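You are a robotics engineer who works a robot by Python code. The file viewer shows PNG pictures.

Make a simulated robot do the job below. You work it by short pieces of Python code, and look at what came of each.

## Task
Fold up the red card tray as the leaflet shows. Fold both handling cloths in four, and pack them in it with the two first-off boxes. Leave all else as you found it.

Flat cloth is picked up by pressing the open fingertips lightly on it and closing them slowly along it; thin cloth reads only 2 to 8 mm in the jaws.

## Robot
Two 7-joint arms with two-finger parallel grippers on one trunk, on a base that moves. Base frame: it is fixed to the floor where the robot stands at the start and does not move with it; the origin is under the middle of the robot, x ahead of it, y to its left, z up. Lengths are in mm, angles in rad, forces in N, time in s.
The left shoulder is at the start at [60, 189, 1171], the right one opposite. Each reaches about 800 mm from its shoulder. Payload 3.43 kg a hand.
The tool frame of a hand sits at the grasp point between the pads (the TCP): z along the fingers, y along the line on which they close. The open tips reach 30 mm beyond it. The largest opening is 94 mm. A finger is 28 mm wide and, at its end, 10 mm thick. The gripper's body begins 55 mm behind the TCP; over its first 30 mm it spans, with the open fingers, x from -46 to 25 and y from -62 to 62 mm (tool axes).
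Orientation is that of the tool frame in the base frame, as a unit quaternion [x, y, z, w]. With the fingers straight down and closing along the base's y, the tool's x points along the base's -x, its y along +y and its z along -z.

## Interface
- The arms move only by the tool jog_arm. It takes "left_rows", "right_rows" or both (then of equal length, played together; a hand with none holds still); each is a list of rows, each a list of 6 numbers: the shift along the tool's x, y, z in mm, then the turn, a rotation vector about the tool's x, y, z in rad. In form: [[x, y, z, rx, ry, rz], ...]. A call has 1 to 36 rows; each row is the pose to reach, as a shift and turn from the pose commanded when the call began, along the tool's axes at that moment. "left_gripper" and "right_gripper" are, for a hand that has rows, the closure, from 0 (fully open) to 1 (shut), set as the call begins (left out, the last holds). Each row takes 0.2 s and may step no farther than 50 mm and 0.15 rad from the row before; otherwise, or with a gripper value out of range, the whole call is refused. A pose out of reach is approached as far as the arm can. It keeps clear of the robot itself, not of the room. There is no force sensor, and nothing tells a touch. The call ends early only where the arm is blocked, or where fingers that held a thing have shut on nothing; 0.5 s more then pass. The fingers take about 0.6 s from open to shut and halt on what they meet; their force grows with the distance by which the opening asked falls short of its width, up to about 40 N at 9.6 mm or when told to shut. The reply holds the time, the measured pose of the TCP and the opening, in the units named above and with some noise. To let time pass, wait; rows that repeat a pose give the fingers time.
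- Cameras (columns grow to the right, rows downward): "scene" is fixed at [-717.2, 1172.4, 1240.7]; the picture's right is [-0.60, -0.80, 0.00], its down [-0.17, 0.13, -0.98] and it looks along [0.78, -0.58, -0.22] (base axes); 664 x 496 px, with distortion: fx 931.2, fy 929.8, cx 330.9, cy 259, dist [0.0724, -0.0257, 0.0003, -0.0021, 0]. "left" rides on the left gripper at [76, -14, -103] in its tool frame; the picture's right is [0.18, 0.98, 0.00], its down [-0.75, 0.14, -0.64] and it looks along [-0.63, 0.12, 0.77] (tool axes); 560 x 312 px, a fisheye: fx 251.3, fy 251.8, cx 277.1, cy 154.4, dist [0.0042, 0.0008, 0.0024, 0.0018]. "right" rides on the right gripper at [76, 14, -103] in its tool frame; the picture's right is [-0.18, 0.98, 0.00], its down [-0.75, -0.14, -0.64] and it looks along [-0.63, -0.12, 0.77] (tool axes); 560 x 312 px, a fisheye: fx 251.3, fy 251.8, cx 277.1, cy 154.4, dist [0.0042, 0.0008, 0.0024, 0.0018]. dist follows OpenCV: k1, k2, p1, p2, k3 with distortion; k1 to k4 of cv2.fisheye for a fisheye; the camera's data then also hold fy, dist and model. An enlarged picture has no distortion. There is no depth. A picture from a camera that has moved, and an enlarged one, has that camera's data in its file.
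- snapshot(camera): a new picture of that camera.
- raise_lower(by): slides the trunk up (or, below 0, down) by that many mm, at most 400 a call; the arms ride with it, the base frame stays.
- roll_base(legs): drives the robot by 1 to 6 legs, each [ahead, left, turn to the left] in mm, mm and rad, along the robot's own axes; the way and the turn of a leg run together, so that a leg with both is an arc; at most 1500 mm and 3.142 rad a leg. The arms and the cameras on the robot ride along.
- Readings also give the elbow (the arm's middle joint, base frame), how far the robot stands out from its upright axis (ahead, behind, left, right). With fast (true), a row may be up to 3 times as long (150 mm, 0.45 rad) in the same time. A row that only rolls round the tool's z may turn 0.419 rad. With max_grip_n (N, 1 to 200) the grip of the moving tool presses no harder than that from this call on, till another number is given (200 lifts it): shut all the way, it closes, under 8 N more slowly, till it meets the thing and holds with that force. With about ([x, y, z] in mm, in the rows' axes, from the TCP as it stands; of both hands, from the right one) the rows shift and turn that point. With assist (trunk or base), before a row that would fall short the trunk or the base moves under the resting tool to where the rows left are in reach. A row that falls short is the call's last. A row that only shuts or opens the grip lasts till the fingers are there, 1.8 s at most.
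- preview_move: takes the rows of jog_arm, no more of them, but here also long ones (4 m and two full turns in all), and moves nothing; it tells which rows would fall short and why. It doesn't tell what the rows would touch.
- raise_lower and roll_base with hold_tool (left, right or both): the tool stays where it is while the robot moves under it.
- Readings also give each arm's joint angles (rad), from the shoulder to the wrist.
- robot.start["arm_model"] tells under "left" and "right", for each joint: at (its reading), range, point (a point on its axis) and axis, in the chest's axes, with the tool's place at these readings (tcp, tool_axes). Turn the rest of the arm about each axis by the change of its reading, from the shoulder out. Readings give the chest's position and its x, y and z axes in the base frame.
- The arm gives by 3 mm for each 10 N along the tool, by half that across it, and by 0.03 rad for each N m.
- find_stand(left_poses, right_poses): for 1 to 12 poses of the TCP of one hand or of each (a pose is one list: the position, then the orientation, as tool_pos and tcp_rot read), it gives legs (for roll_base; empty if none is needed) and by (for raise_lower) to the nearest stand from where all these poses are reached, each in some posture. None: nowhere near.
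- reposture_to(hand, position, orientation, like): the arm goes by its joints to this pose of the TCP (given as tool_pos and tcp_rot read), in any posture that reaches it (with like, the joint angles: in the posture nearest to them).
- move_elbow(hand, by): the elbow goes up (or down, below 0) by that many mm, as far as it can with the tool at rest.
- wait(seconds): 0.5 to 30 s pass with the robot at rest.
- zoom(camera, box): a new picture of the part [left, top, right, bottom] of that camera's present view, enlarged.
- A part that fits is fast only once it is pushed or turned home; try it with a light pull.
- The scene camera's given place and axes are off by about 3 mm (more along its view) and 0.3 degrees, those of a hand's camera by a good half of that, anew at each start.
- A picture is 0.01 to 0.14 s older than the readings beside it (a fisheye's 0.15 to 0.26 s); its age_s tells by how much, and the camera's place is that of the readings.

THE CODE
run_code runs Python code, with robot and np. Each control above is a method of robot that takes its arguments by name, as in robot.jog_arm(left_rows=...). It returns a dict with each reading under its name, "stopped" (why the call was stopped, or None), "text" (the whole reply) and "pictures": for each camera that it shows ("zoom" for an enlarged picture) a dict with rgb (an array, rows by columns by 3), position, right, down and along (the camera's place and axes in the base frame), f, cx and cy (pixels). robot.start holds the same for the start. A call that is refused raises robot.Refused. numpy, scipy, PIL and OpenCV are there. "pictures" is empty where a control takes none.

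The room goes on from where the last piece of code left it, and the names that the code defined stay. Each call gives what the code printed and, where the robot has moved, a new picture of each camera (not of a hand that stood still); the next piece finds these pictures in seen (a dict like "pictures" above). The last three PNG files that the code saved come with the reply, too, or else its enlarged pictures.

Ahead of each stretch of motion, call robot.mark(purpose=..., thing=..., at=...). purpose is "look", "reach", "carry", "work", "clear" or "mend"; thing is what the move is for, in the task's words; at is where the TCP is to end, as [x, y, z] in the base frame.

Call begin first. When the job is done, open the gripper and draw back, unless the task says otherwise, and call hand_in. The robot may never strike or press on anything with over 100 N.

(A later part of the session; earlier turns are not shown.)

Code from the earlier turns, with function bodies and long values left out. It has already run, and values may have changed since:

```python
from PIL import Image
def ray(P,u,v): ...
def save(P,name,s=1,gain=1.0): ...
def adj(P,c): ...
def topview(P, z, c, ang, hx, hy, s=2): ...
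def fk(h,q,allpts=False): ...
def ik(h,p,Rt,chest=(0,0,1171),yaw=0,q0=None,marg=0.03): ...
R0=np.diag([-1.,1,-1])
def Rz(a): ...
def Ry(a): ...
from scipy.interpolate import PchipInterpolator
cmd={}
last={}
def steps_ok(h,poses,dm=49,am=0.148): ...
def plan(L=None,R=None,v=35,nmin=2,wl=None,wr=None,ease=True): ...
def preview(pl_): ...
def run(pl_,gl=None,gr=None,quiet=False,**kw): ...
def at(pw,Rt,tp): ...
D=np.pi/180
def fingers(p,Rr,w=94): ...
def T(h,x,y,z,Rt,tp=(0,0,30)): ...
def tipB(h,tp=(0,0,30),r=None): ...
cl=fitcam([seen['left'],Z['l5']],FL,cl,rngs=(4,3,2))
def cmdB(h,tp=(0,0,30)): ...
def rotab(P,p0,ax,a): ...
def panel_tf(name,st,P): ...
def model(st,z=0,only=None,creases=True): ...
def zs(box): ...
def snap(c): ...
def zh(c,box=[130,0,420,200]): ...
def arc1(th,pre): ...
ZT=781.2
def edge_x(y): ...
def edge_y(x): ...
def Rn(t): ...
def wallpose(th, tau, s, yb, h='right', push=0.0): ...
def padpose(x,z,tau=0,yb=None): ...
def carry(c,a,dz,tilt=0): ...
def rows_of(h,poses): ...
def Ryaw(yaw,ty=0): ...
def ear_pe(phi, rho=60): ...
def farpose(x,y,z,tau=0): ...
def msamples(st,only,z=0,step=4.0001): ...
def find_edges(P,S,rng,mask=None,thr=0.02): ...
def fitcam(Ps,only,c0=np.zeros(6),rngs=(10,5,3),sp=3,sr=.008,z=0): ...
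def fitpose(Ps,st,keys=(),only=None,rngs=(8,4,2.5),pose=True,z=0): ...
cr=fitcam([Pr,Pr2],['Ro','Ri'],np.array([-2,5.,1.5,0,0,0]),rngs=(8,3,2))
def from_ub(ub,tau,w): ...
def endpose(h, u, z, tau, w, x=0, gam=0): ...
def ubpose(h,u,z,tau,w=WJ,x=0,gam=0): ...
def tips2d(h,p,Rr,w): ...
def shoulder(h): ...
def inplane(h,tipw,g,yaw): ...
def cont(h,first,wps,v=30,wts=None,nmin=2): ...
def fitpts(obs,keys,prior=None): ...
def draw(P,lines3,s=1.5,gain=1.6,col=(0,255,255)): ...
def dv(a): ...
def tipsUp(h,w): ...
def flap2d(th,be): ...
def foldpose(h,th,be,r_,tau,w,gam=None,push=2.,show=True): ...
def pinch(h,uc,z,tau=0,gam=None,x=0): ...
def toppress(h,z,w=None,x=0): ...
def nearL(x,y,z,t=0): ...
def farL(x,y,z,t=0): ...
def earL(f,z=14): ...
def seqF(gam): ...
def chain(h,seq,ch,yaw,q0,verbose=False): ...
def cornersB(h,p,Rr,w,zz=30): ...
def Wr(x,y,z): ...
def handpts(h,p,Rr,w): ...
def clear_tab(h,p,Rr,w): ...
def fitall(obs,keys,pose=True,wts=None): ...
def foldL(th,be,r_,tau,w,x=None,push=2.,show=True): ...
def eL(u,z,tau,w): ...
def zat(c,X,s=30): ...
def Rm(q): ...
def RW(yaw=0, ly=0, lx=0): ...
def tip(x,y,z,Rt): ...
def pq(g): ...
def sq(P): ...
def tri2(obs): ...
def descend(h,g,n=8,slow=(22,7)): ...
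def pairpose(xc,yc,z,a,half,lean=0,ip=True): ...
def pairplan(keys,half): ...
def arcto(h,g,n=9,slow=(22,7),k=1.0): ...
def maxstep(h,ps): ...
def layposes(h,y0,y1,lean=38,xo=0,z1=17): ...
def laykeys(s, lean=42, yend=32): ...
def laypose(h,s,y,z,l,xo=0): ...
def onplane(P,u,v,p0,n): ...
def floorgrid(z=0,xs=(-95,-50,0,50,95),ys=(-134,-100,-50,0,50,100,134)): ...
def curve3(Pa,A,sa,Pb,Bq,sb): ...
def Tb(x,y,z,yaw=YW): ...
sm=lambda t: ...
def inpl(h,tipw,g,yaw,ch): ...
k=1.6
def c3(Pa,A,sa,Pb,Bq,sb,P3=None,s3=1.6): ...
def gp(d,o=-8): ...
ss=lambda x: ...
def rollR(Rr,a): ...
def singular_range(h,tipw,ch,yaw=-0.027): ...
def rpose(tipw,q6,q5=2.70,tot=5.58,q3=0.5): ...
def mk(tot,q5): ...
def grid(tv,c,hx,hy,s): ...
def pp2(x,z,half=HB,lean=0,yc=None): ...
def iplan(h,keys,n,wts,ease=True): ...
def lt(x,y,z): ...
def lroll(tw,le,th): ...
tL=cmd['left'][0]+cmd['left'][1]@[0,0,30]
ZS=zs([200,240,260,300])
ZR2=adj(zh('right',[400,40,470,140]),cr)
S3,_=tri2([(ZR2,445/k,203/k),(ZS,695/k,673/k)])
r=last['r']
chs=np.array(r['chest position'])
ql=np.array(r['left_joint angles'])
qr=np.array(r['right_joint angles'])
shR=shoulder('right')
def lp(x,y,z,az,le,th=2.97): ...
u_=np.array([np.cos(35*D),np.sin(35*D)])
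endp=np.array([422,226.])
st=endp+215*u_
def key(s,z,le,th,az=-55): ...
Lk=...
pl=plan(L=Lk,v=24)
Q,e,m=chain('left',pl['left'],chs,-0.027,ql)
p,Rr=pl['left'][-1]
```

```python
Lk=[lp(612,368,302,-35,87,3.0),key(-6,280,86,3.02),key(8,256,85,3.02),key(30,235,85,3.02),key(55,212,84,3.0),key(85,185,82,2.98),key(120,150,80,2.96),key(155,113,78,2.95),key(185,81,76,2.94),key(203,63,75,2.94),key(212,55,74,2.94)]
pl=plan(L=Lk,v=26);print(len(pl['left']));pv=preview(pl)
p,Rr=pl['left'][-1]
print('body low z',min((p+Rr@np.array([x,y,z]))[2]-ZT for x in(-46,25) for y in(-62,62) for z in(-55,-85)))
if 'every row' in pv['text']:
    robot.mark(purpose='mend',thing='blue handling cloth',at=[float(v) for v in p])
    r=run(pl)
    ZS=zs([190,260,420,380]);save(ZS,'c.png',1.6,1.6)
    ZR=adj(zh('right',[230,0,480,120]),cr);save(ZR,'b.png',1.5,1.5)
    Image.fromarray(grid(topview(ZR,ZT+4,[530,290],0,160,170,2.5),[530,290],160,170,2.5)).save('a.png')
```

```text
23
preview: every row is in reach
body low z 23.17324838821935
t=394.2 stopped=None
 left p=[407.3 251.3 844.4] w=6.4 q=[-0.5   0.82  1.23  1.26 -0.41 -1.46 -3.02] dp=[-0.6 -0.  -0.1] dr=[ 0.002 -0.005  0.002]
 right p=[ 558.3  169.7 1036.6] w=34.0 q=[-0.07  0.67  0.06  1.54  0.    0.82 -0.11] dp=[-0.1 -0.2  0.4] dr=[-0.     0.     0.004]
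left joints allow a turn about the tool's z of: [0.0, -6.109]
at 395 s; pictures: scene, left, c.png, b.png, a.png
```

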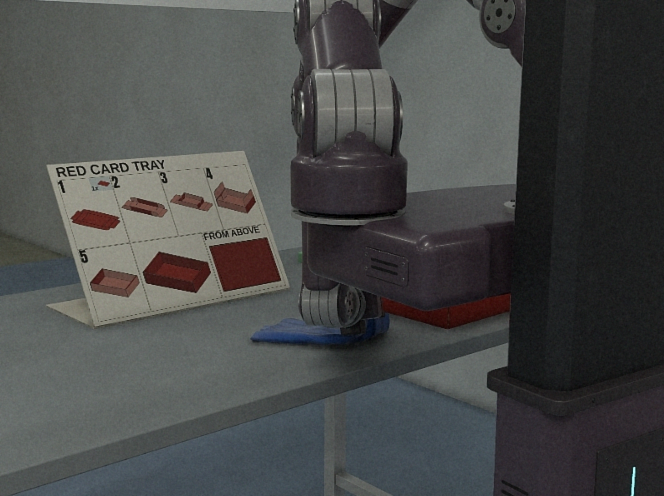

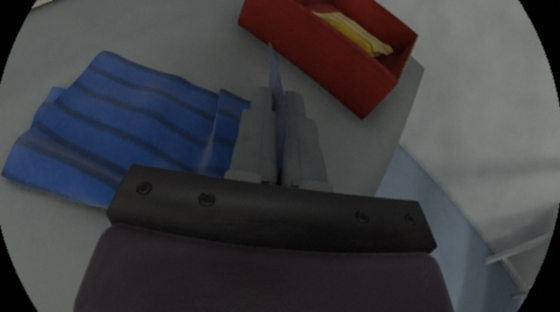

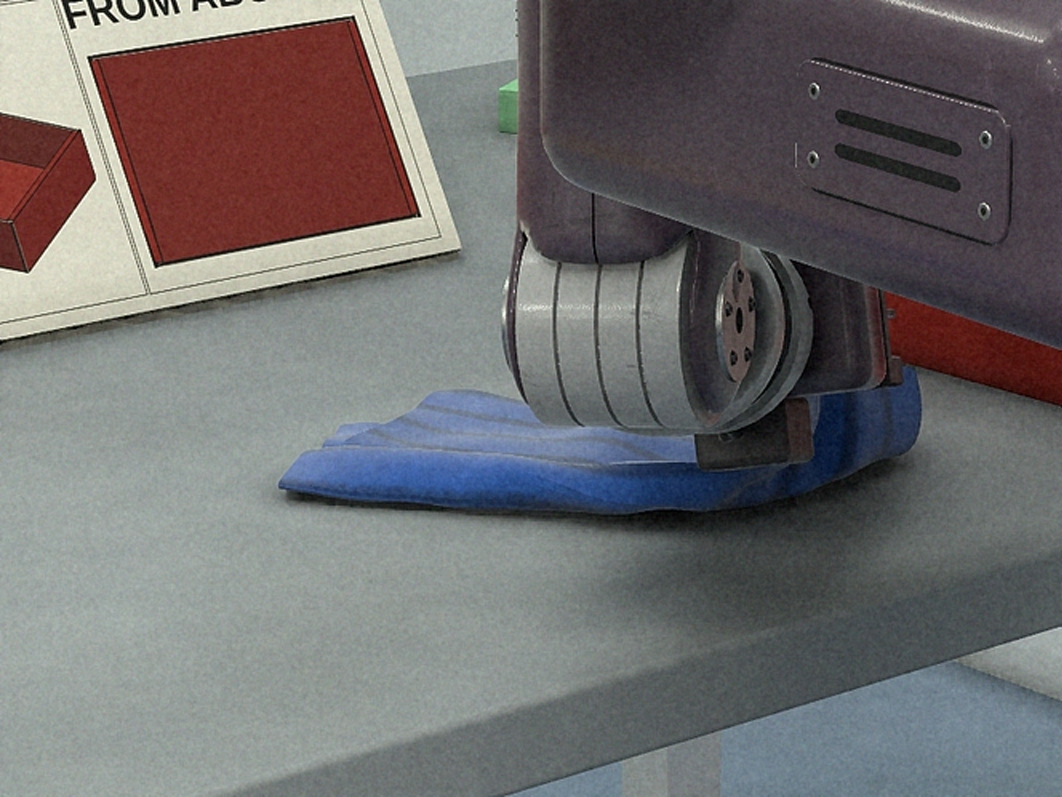

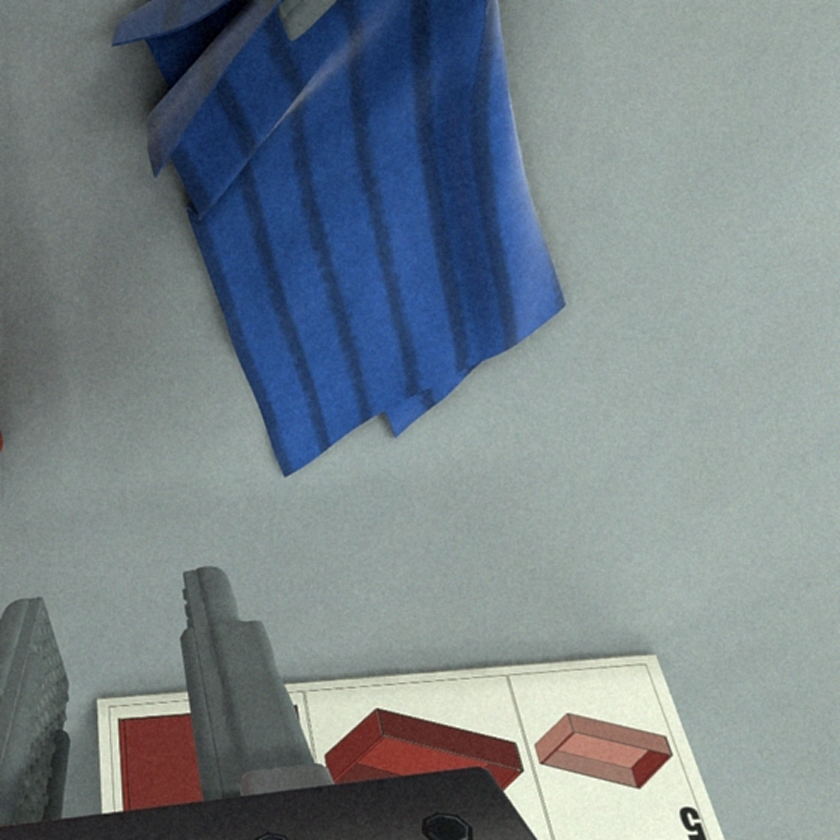

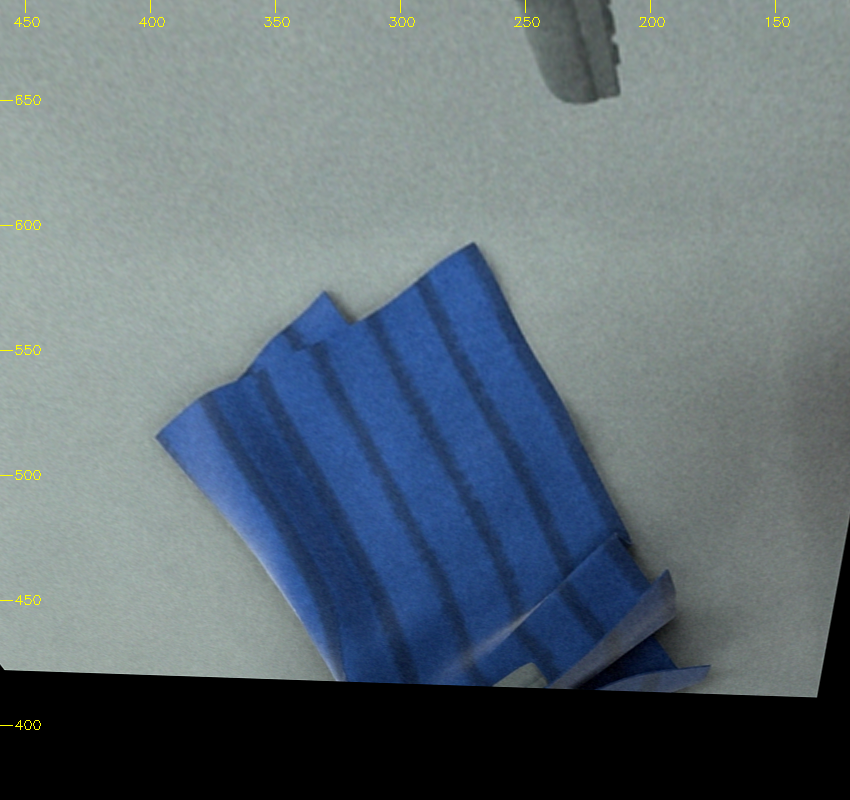

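```python
yw=-62*D
kr=[(560,170,225,3,0.15),(556,235,150,1,-0.55),(553.5,266,60,0,yw+0.05),(553.5,269.5,22,0,yw)]
for n in range(6,20):
    seq=iplan('right',kr,n,[1.2,1,0.45])+[tip(553.5,269.5,7,RW(yw)),tip(553.5,269.5,-1.2,RW(yw))]
    if steps_ok('right',seq,40):break
pv=preview({'right':seq});print(n)
if 'every row' in pv['text']:
    robot.mark(purpose='reach',thing='blue handling cloth',at=[float(v) for v in seq[-1][0]])
    r=run({'right':seq},gr=1-44/94)
    ZR=adj(zh('right',[90,0,470,200]),cr);save(ZR,'b.png',1.5,1.5)
    ZL=adj(zh('left',[0,0,130,300]),cl);save(ZL,'c.png',1.6,1.6)
    Image.fromarray(grid(topview(ZR,ZT+3,[530,290],0,160,170,2.5),[530,290],160,170,2.5)).save('a.png')
```

```text
preview: every row is in reach
13
t=398.1 stopped=None
 left p=[407.1 252.1 844.8] w=6.4 q=[-0.5   0.82  1.23  1.26 -0.41 -1.46 -3.02] dp=[-0.8  0.8  0.3] dr=[ 0.002 -0.005  0.002]
 right p=[553.  269.4 812.1] w=44.0 q=[-0.28  1.18  0.18  1.24  0.    0.55  1.33] dp=[-0.5 -0.1  2.1] dr=[ 0.003 -0.002  0.003]
right joints allow a turn about the tool's z of: [1.571, -4.363]
at 398 s; pictures: scene, right, b.png, c.png, a.png
```

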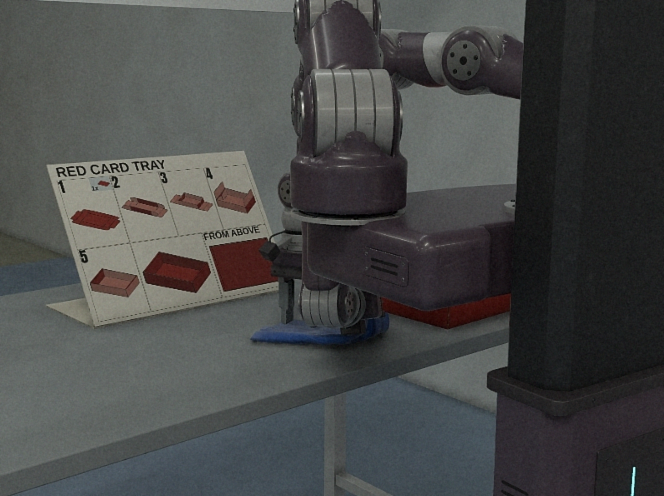

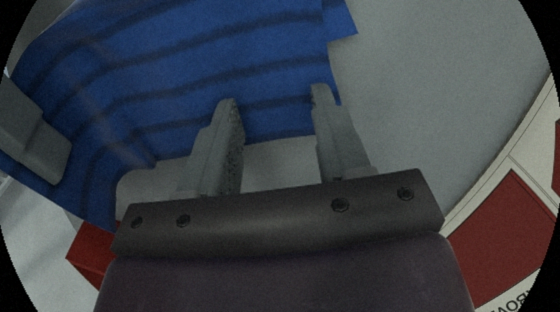

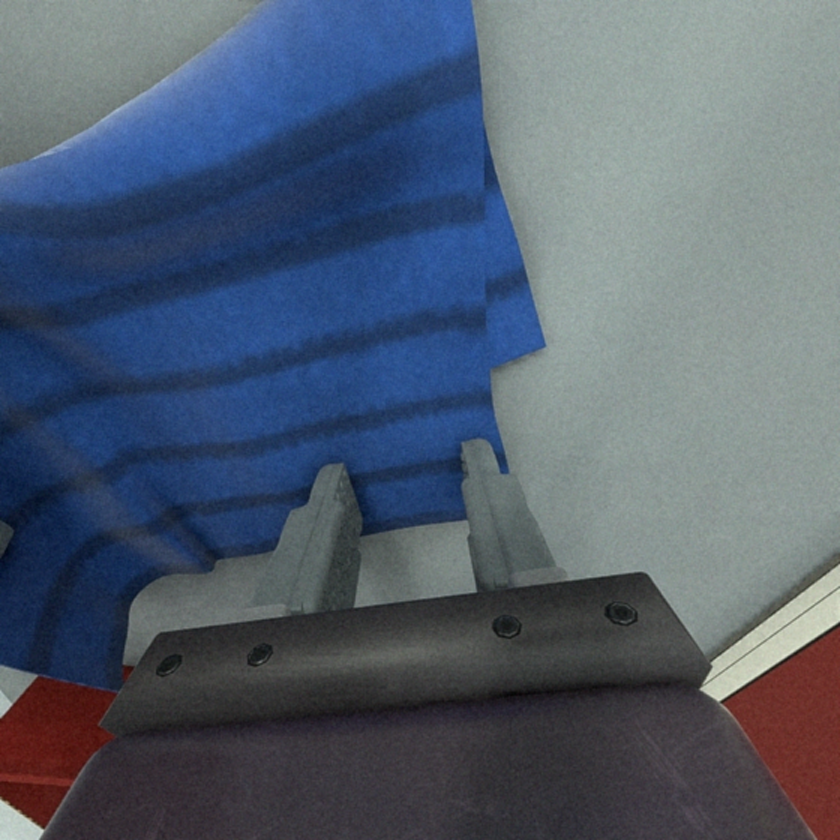

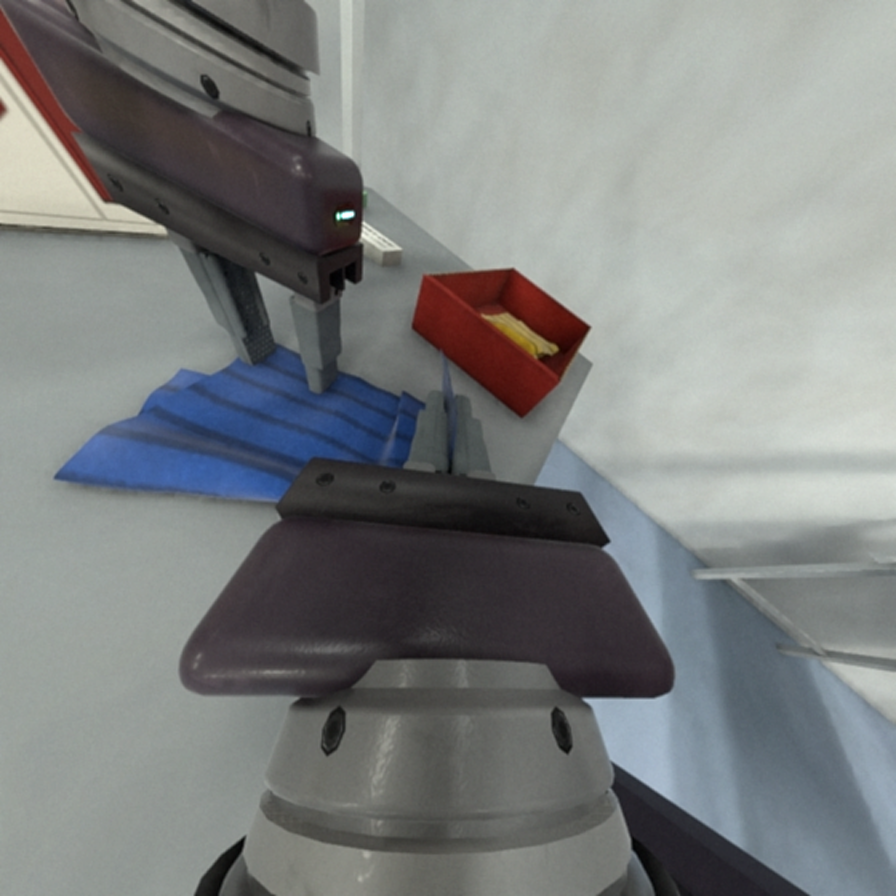

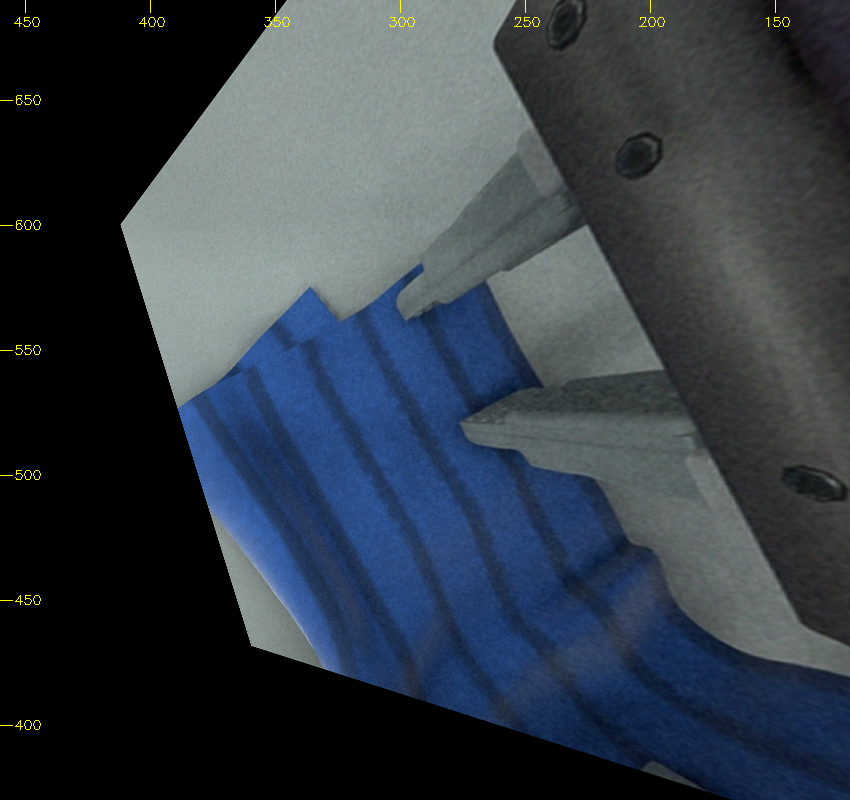

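```python
r=run({'right':[cmd['right']]*16},gr=1,max_grip_n=7.5)
ZR=adj(zh('right',[90,0,470,200]),cr);save(ZR,'b.png',1.5,1.5)
Image.fromarray(grid(topview(ZR,ZT+3,[530,290],0,160,170,2.5),[530,290],160,170,2.5)).save('a.png')
```

```text
t=404.1 stopped=None
 left p=[407.4 252.2 844.8] w=6.4 q=[-0.5   0.82  1.23  1.26 -0.41 -1.46 -3.02] dp=[-0.5  0.9  0.3] dr=[ 0.    -0.005  0.001]
 right p=[553.1 269.9 812.2] w=2.4 q=[-0.28  1.18  0.18  1.24 -0.    0.54  1.34] dp=[-0.4  0.4  2.2] dr=[ 0.001 -0.005 -0.   ]
right joints allow a turn about the tool's z of: [1.571, -4.363]
at 404 s; pictures: scene, right, b.png, a.png
```

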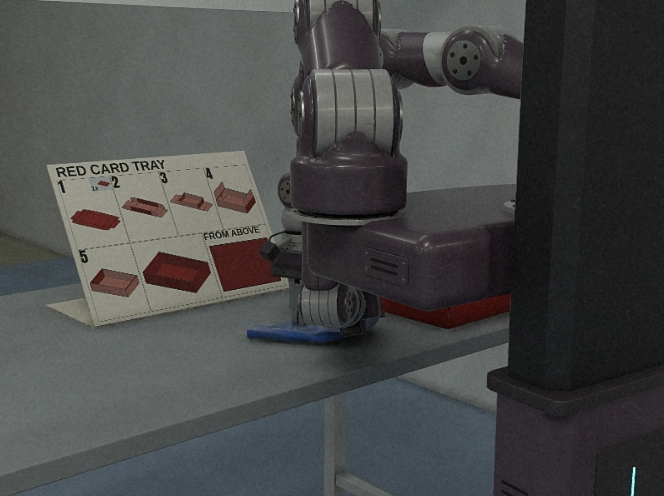

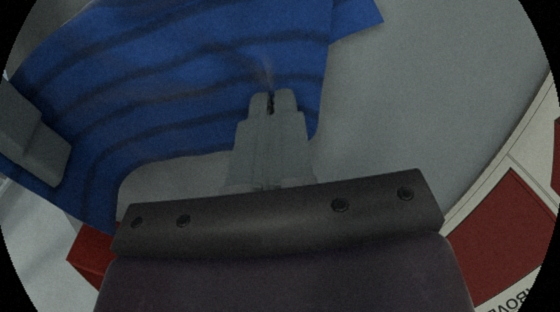

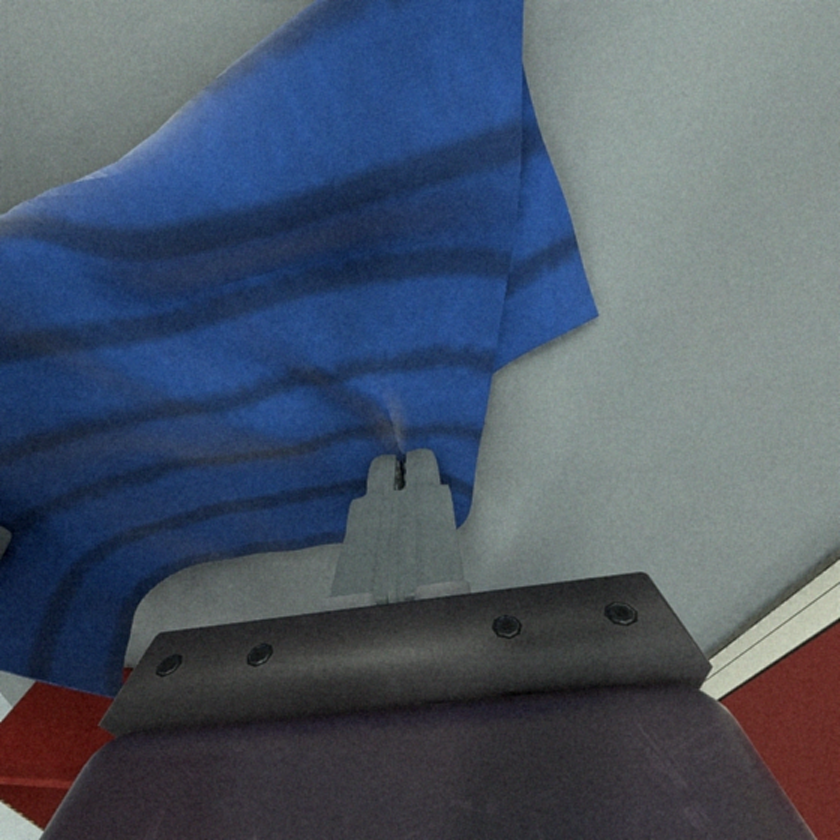

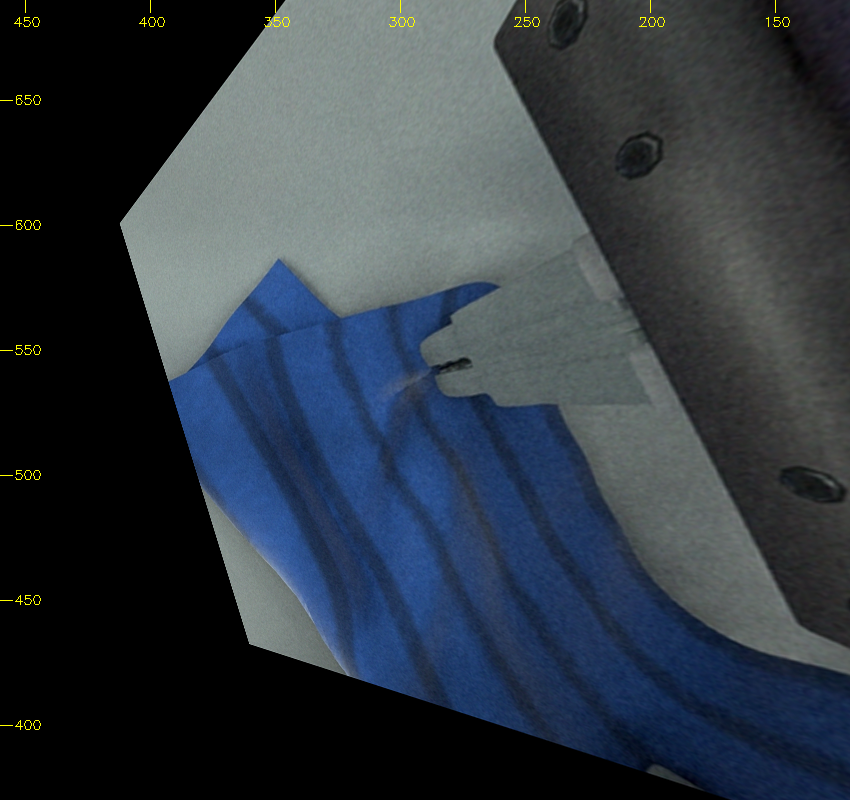

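```python
robot.mark(purpose='mend',thing='blue handling cloth',at=[564,318,ZT+58.])
r=run({'left':[cmd['left']]},gl=1,max_grip_n=1,quiet=True);print(r['left_gripper_width'])
def rq(d,z=28,az=33,yaw=-48): return tip(422+d*np.cos(az*D),226+d*np.sin(az*D),z,RW(yaw*D))
pl=plan(R=[tip(553.5,272,16,RW(-61*D)),tip(555,292,28,RW(-55*D)),rq(169)],v=16);pv=preview(pl);print(len(pl['right']))
r=run(pl,gr=1,max_grip_n=20)
def clampview():
    global ZR,ZL
    ZR=adj(zh('right',[0,0,130,300]),cr);save(ZR,'b.png',1.8,1.5)
    ZL=adj(zh('left',[0,0,330,200]),cl);save(ZL,'c.png',1.6,1.6)
clampview()
Z3=adj(zh('right',[90,0,470,200]),cr);Image.fromarray(grid(topview(Z3,ZT+3,[530,290],0,160,170,2.5),[530,290],160,170,2.5)).save('a.png')
```

```text
6.4
preview: every row is in reach
6
t=405.9 stopped=None
 left p=[409.7 253.1 844.8] w=6.4 q=[-0.5   0.82  1.23  1.26 -0.4  -1.46 -3.02] dp=[1.8 1.8 0.3] dr=[ 0.006 -0.01   0.01 ]
 right p=[561.4 317.3 838.7] w=2.4 q=[-0.37  1.19  0.13  1.16 -0.01  0.68  1.18] dp=[-2.3 -0.7 -0.5] dr=[-0.009  0.01   0.002]
right joints allow a turn about the tool's z of: [1.745, -4.189]
at 406 s; pictures: scene, right, b.png, c.png, a.png
```

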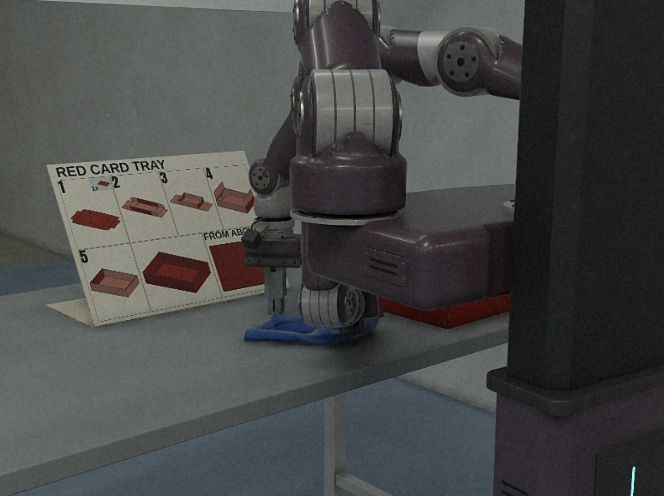

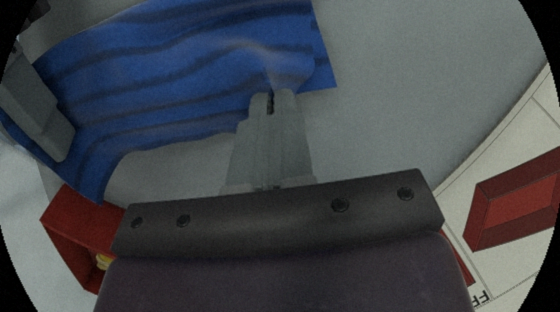

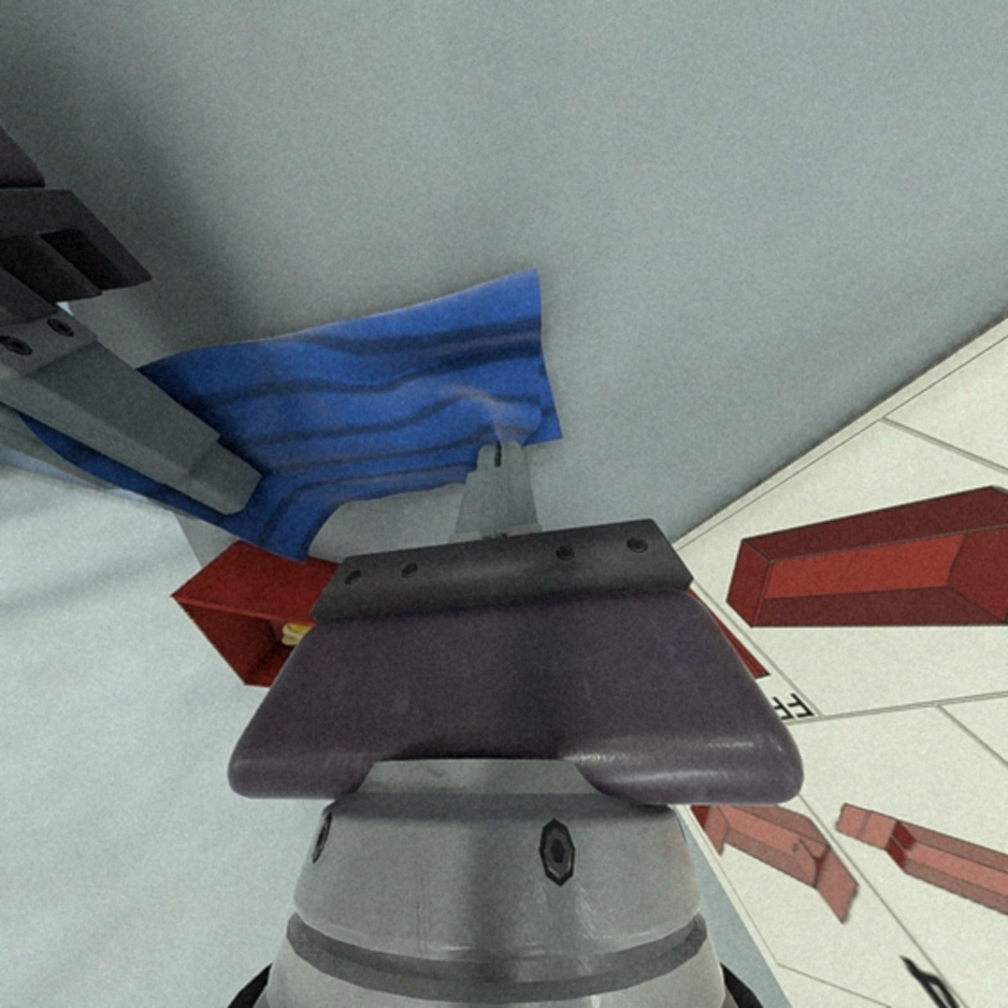

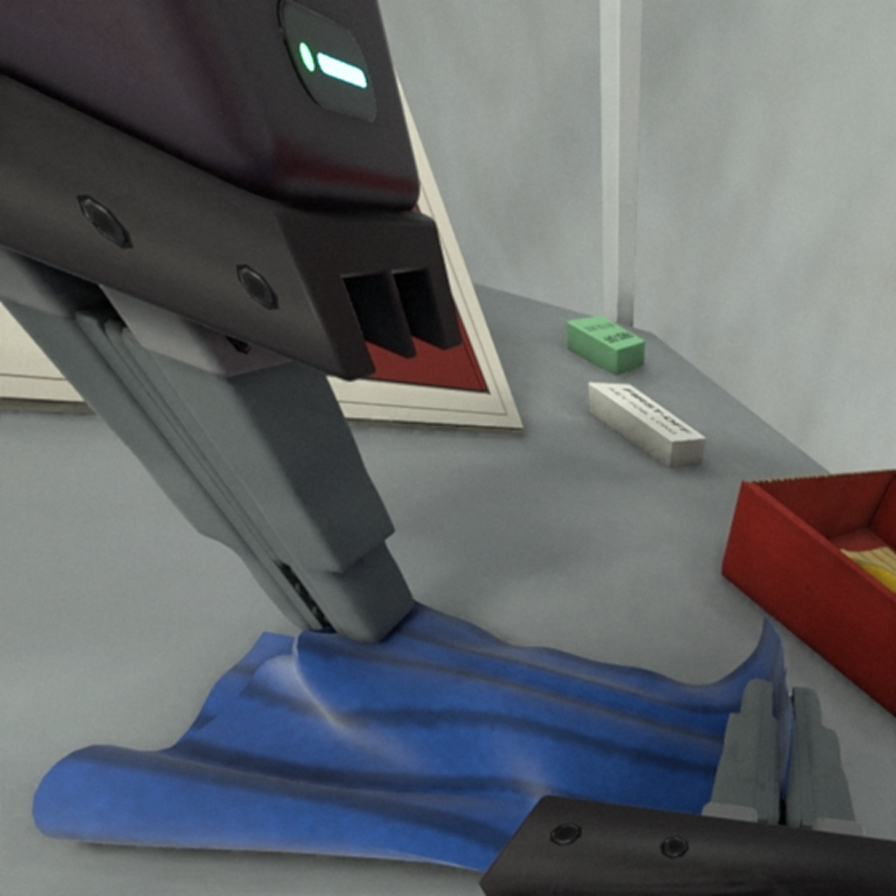

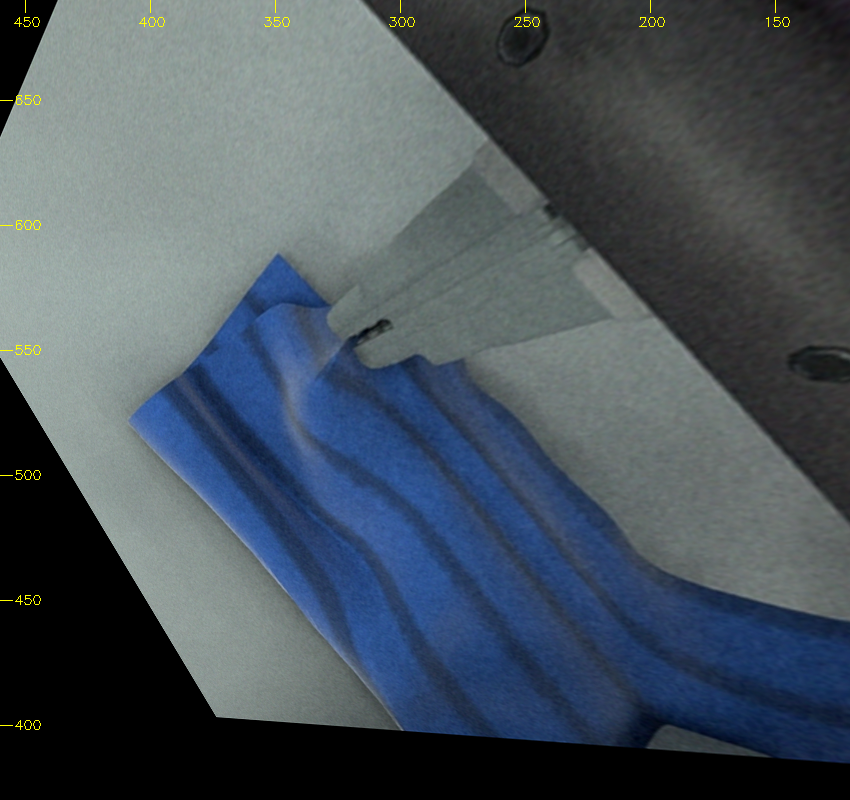

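```python
Zc=adj(zh('right',[20,90,140,220]),cr);save(Zc,'a.png',1.6,1.7)
Zl=adj(zh('left',[230,30,330,180]),cl);save(Zl,'b.png',1.6,1.7)
ZS=zs([340,295,400,355]);save(ZS,'c.png',1.3,1.9)
```

```text
at 406 s; pictures: a.png, b.png, c.png
```

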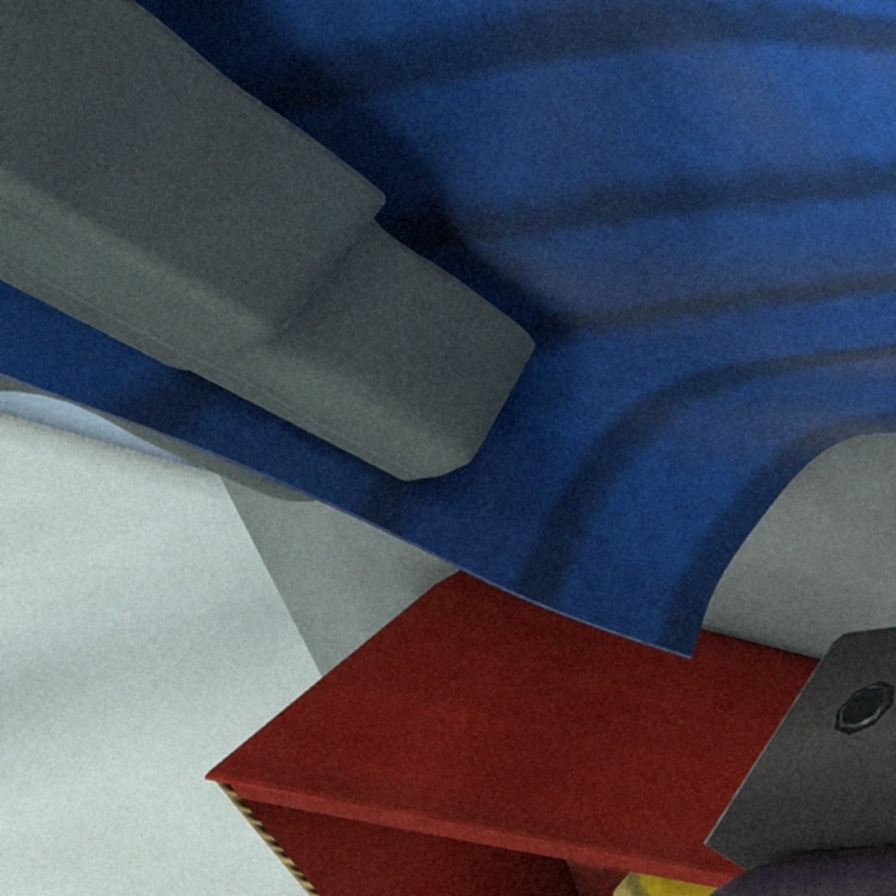

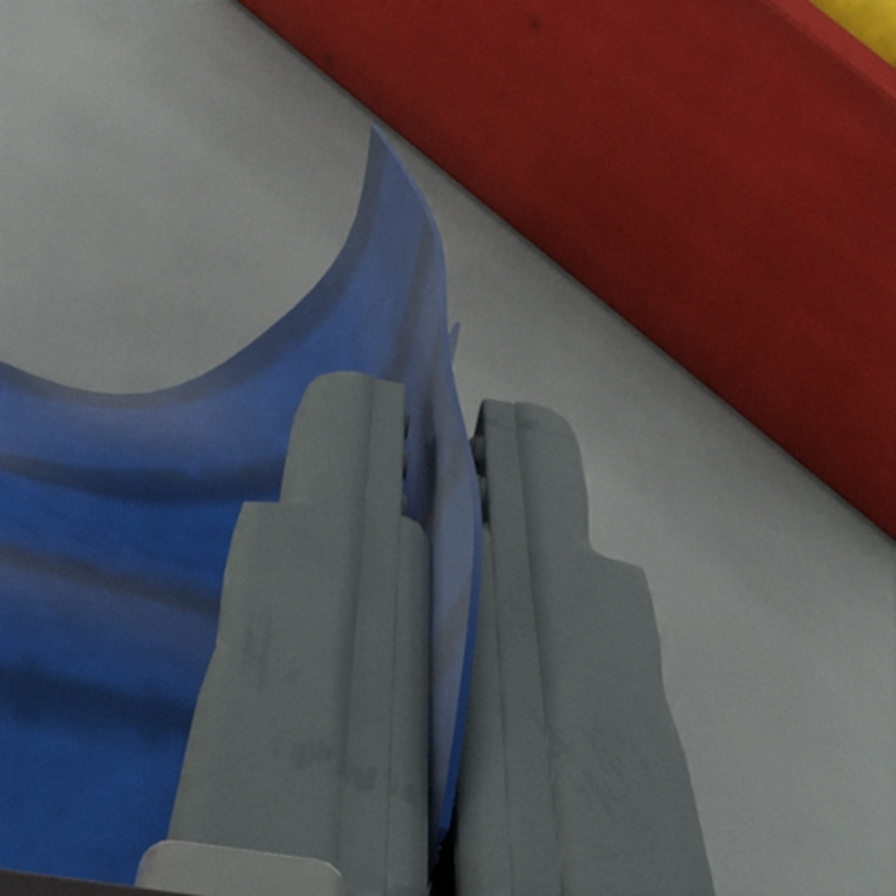

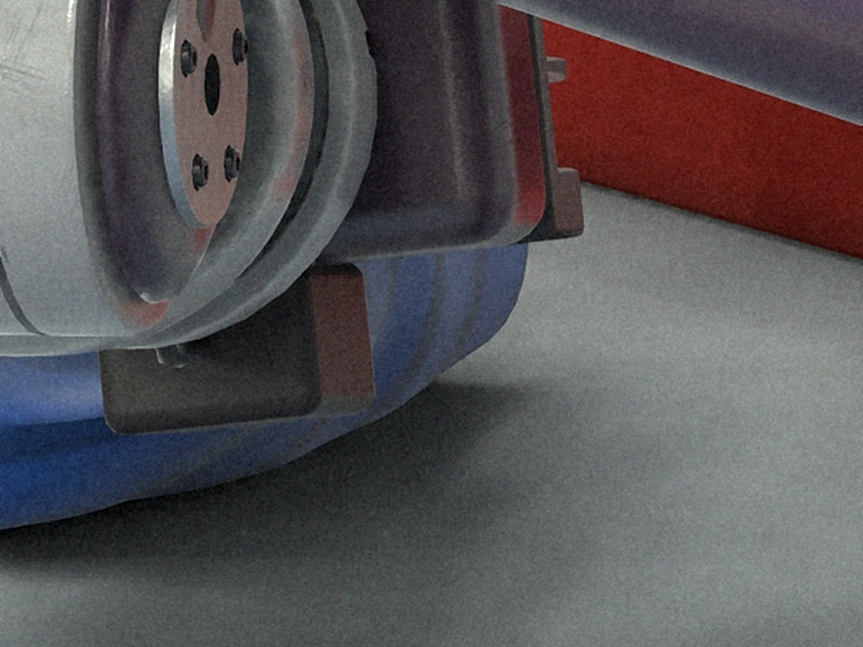

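```python
Ls=[lp(*endp,51,-55,71.5,2.94),lp(*endp,45,-55,68,2.94),lp(*endp,43,-55,67,2.94),lp(*endp,43,-55,67,2.94)]
p,Rr=Ls[-1];print('body low z',min((p+Rr@np.array([x,y,z]))[2]-ZT for x in(-46,25) for y in(-62,62) for z in(-55,-85)))
pl={'left':Ls,'right':[rq(169),rq(169),rq(170),rq(172)]};pv=preview(pl)
if 'every row' in pv['text']:
    r=run(pl,gl=1-13/94,max_grip_n=20)
    Zc=adj(zh('right',[20,70,160,220]),cr);save(Zc,'a.png',1.6,1.7)
    Zl=adj(zh('left',[220,30,340,180]),cl);save(Zl,'b.png',1.6,1.7)
    ZS=zs([330,295,410,355]);save(ZS,'c.png',1.3,1.9)
```

```text
body low z 23.2990328036052
preview: every row is in reach
t=407.0 stopped=None
 left p=[405.5 248.6 835.5] w=12.4 q=[-0.53  0.78  1.2   1.32 -0.38 -1.32 -3.  ] dp=[-0.7 -0.  -0.4] dr=[-0.     0.005  0.002]
 right p=[565.3 319.7 839.5] w=2.4 q=[-0.37  1.2   0.12  1.15 -0.    0.67  1.19] dp=[-1.   0.   0.3] dr=[-0.002  0.001 -0.003]
left joints allow a turn about the tool's z of: [0.0, -5.934] right joints allow a turn about the tool's z of: [1.745, -4.189]
at 407 s; pictures: scene, right, left, a.png, b.png, c.png
```

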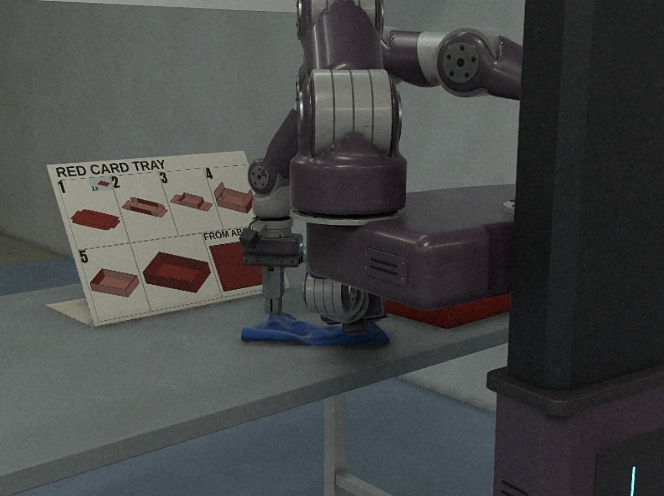

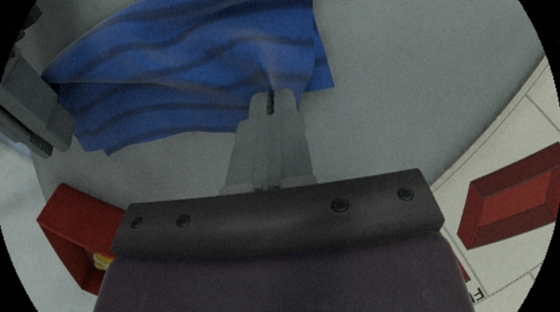

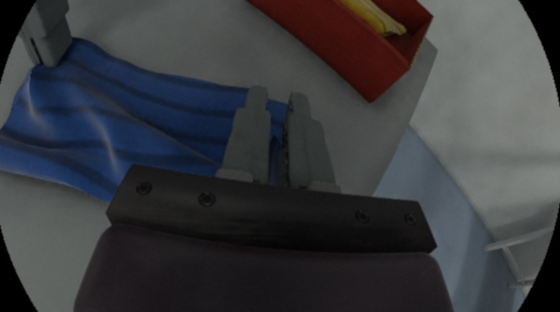

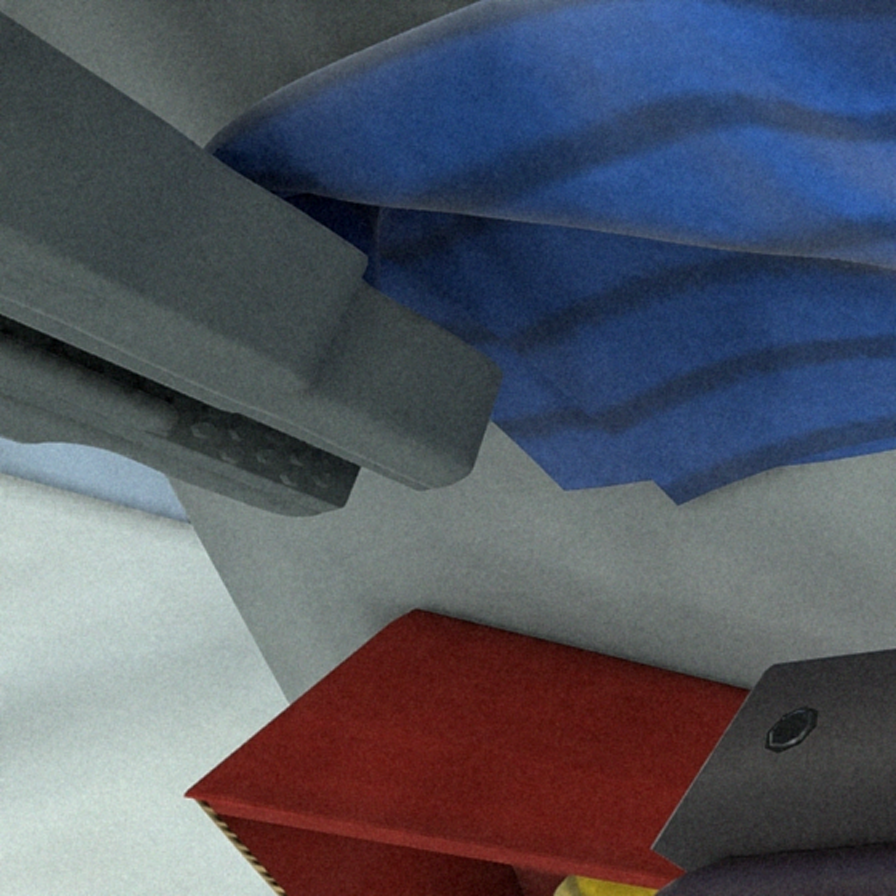

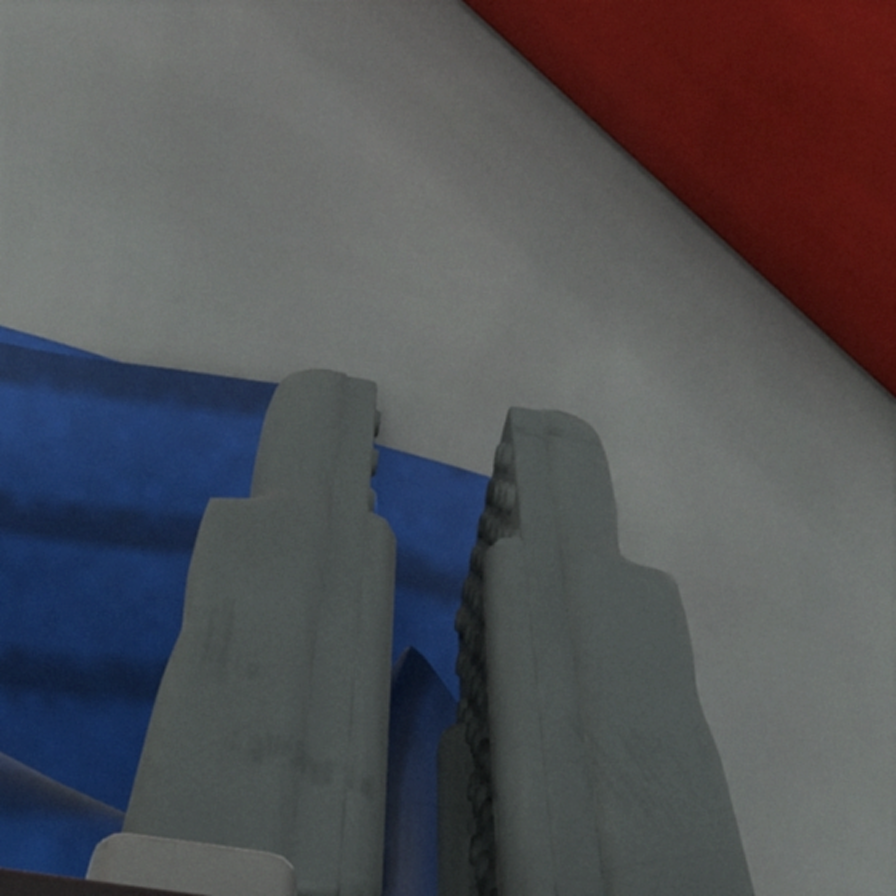

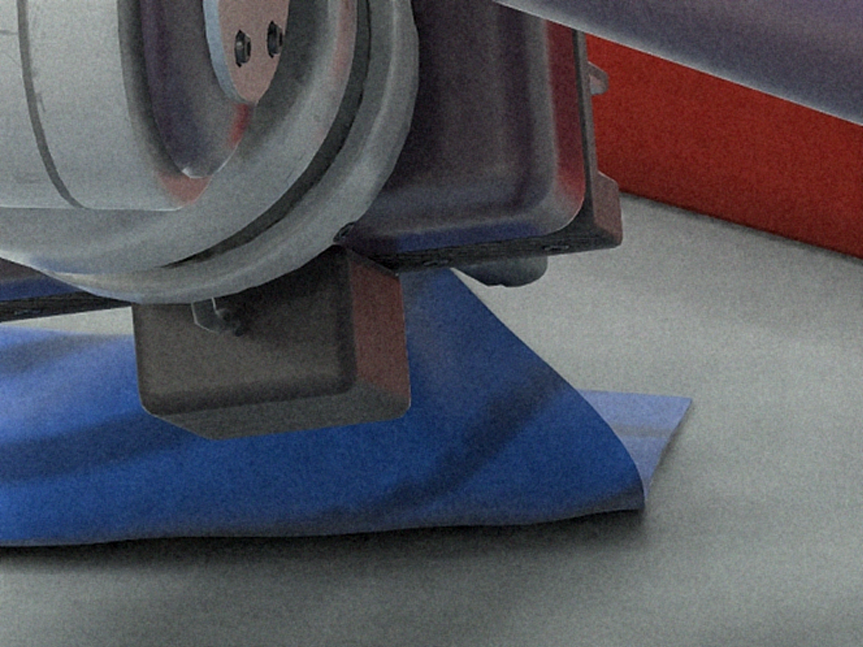

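```python
shL=shoulder('left')
def lmix(x,y,z,daz,le,th):
    az=np.arctan2(y-shL[1],x-shL[0]);return at([x,y,ZT+z],Rz(az+daz*D)@Ry(-le*D)@R0@Rz(th),[0,0,30])
az0=np.degrees(np.arctan2(endp[1]-shL[1],endp[0]-shL[0]));print(az0)
K_=np.array([(*endp,43,-55-az0,67,2.94),(418,232,85,-6,62,2.75),(425,300,150,0,35,1.9),(440,385,165,0,8,1.0)])
for n in range(8,30):
    s=np.r_[0,np.cumsum([0.6,2,2])];s/=s[-1];t=np.arange(1,n+1)/n;t=0.7*t+0.3*(3*t*t-2*t**3)
    seq=[lmix(*v) for v in PchipInterpolator(s,K_)(np.clip(t,0,1))]
    if steps_ok('left',seq,40):break
print(n);pv=preview({'left':seq})
Q,e,m=chain('left',seq,chs,-0.027,np.array(last['r']['left_joint angles']));print(Q[::3].round(2),round(e,1))
if 'every row' in pv['text']:
    robot.mark(purpose='clear',thing='blue handling cloth',at=[float(v) for v in seq[-1][0]])
    r=run({'left':seq},gl=1-44/94)
    ZS=zs([210,280,420,380]);save(ZS,'c.png',1.6,1.6)
    ZL=adj(zh('left',[110,0,400,170]),cl);save(ZL,'b.png',1.5,1.5)
    Z3=adj(zh('right',[0,0,130,300]),cr);Image.fromarray(grid(topview(Z3,ZT+3,[480,290],0,160,170,2.5),[480,290],160,170,2.5)).save('a.png')
```

```text
-43.073200342062236
22
preview: every row is in reach
[[-0.56  0.72  1.21  1.37 -0.32 -1.3  -2.95]
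 [-0.63  0.52  1.18  1.58 -0.17 -1.19 -2.74]
 [-0.65  0.34  1.08  1.77 -0.08 -0.97 -2.46]
 [-0.62  0.21  0.95  1.9  -0.02 -0.66 -2.14]
 [-0.57  0.16  0.83  1.93 -0.   -0.35 -1.82]
 [-0.5   0.17  0.73  1.92 -0.01 -0.08 -1.51]
 [-0.43  0.19  0.68  1.85  0.    0.16 -1.24]
 [-0.37  0.25  0.62  1.79  0.    0.34 -1.  ]] 0.0
t=411.9 stopped=None
 left p=[435.6 387.1 975.9] w=43.6 q=[-0.37  0.3   0.5   1.89 -0.    0.31 -0.99] dp=[-0.6  0.5 -0. ] dr=[-0.    -0.001 -0.   ]
 right p=[565.7 320.6 839.4] w=2.4 q=[-0.37  1.2   0.12  1.15 -0.    0.68  1.19] dp=[-0.6  0.9  0.2] dr=[-0.003 -0.003 -0.003]
left joints allow a turn about the tool's z of: [1.92, -3.142]
at 412 s; pictures: scene, left, c.png, b.png, a.png
```

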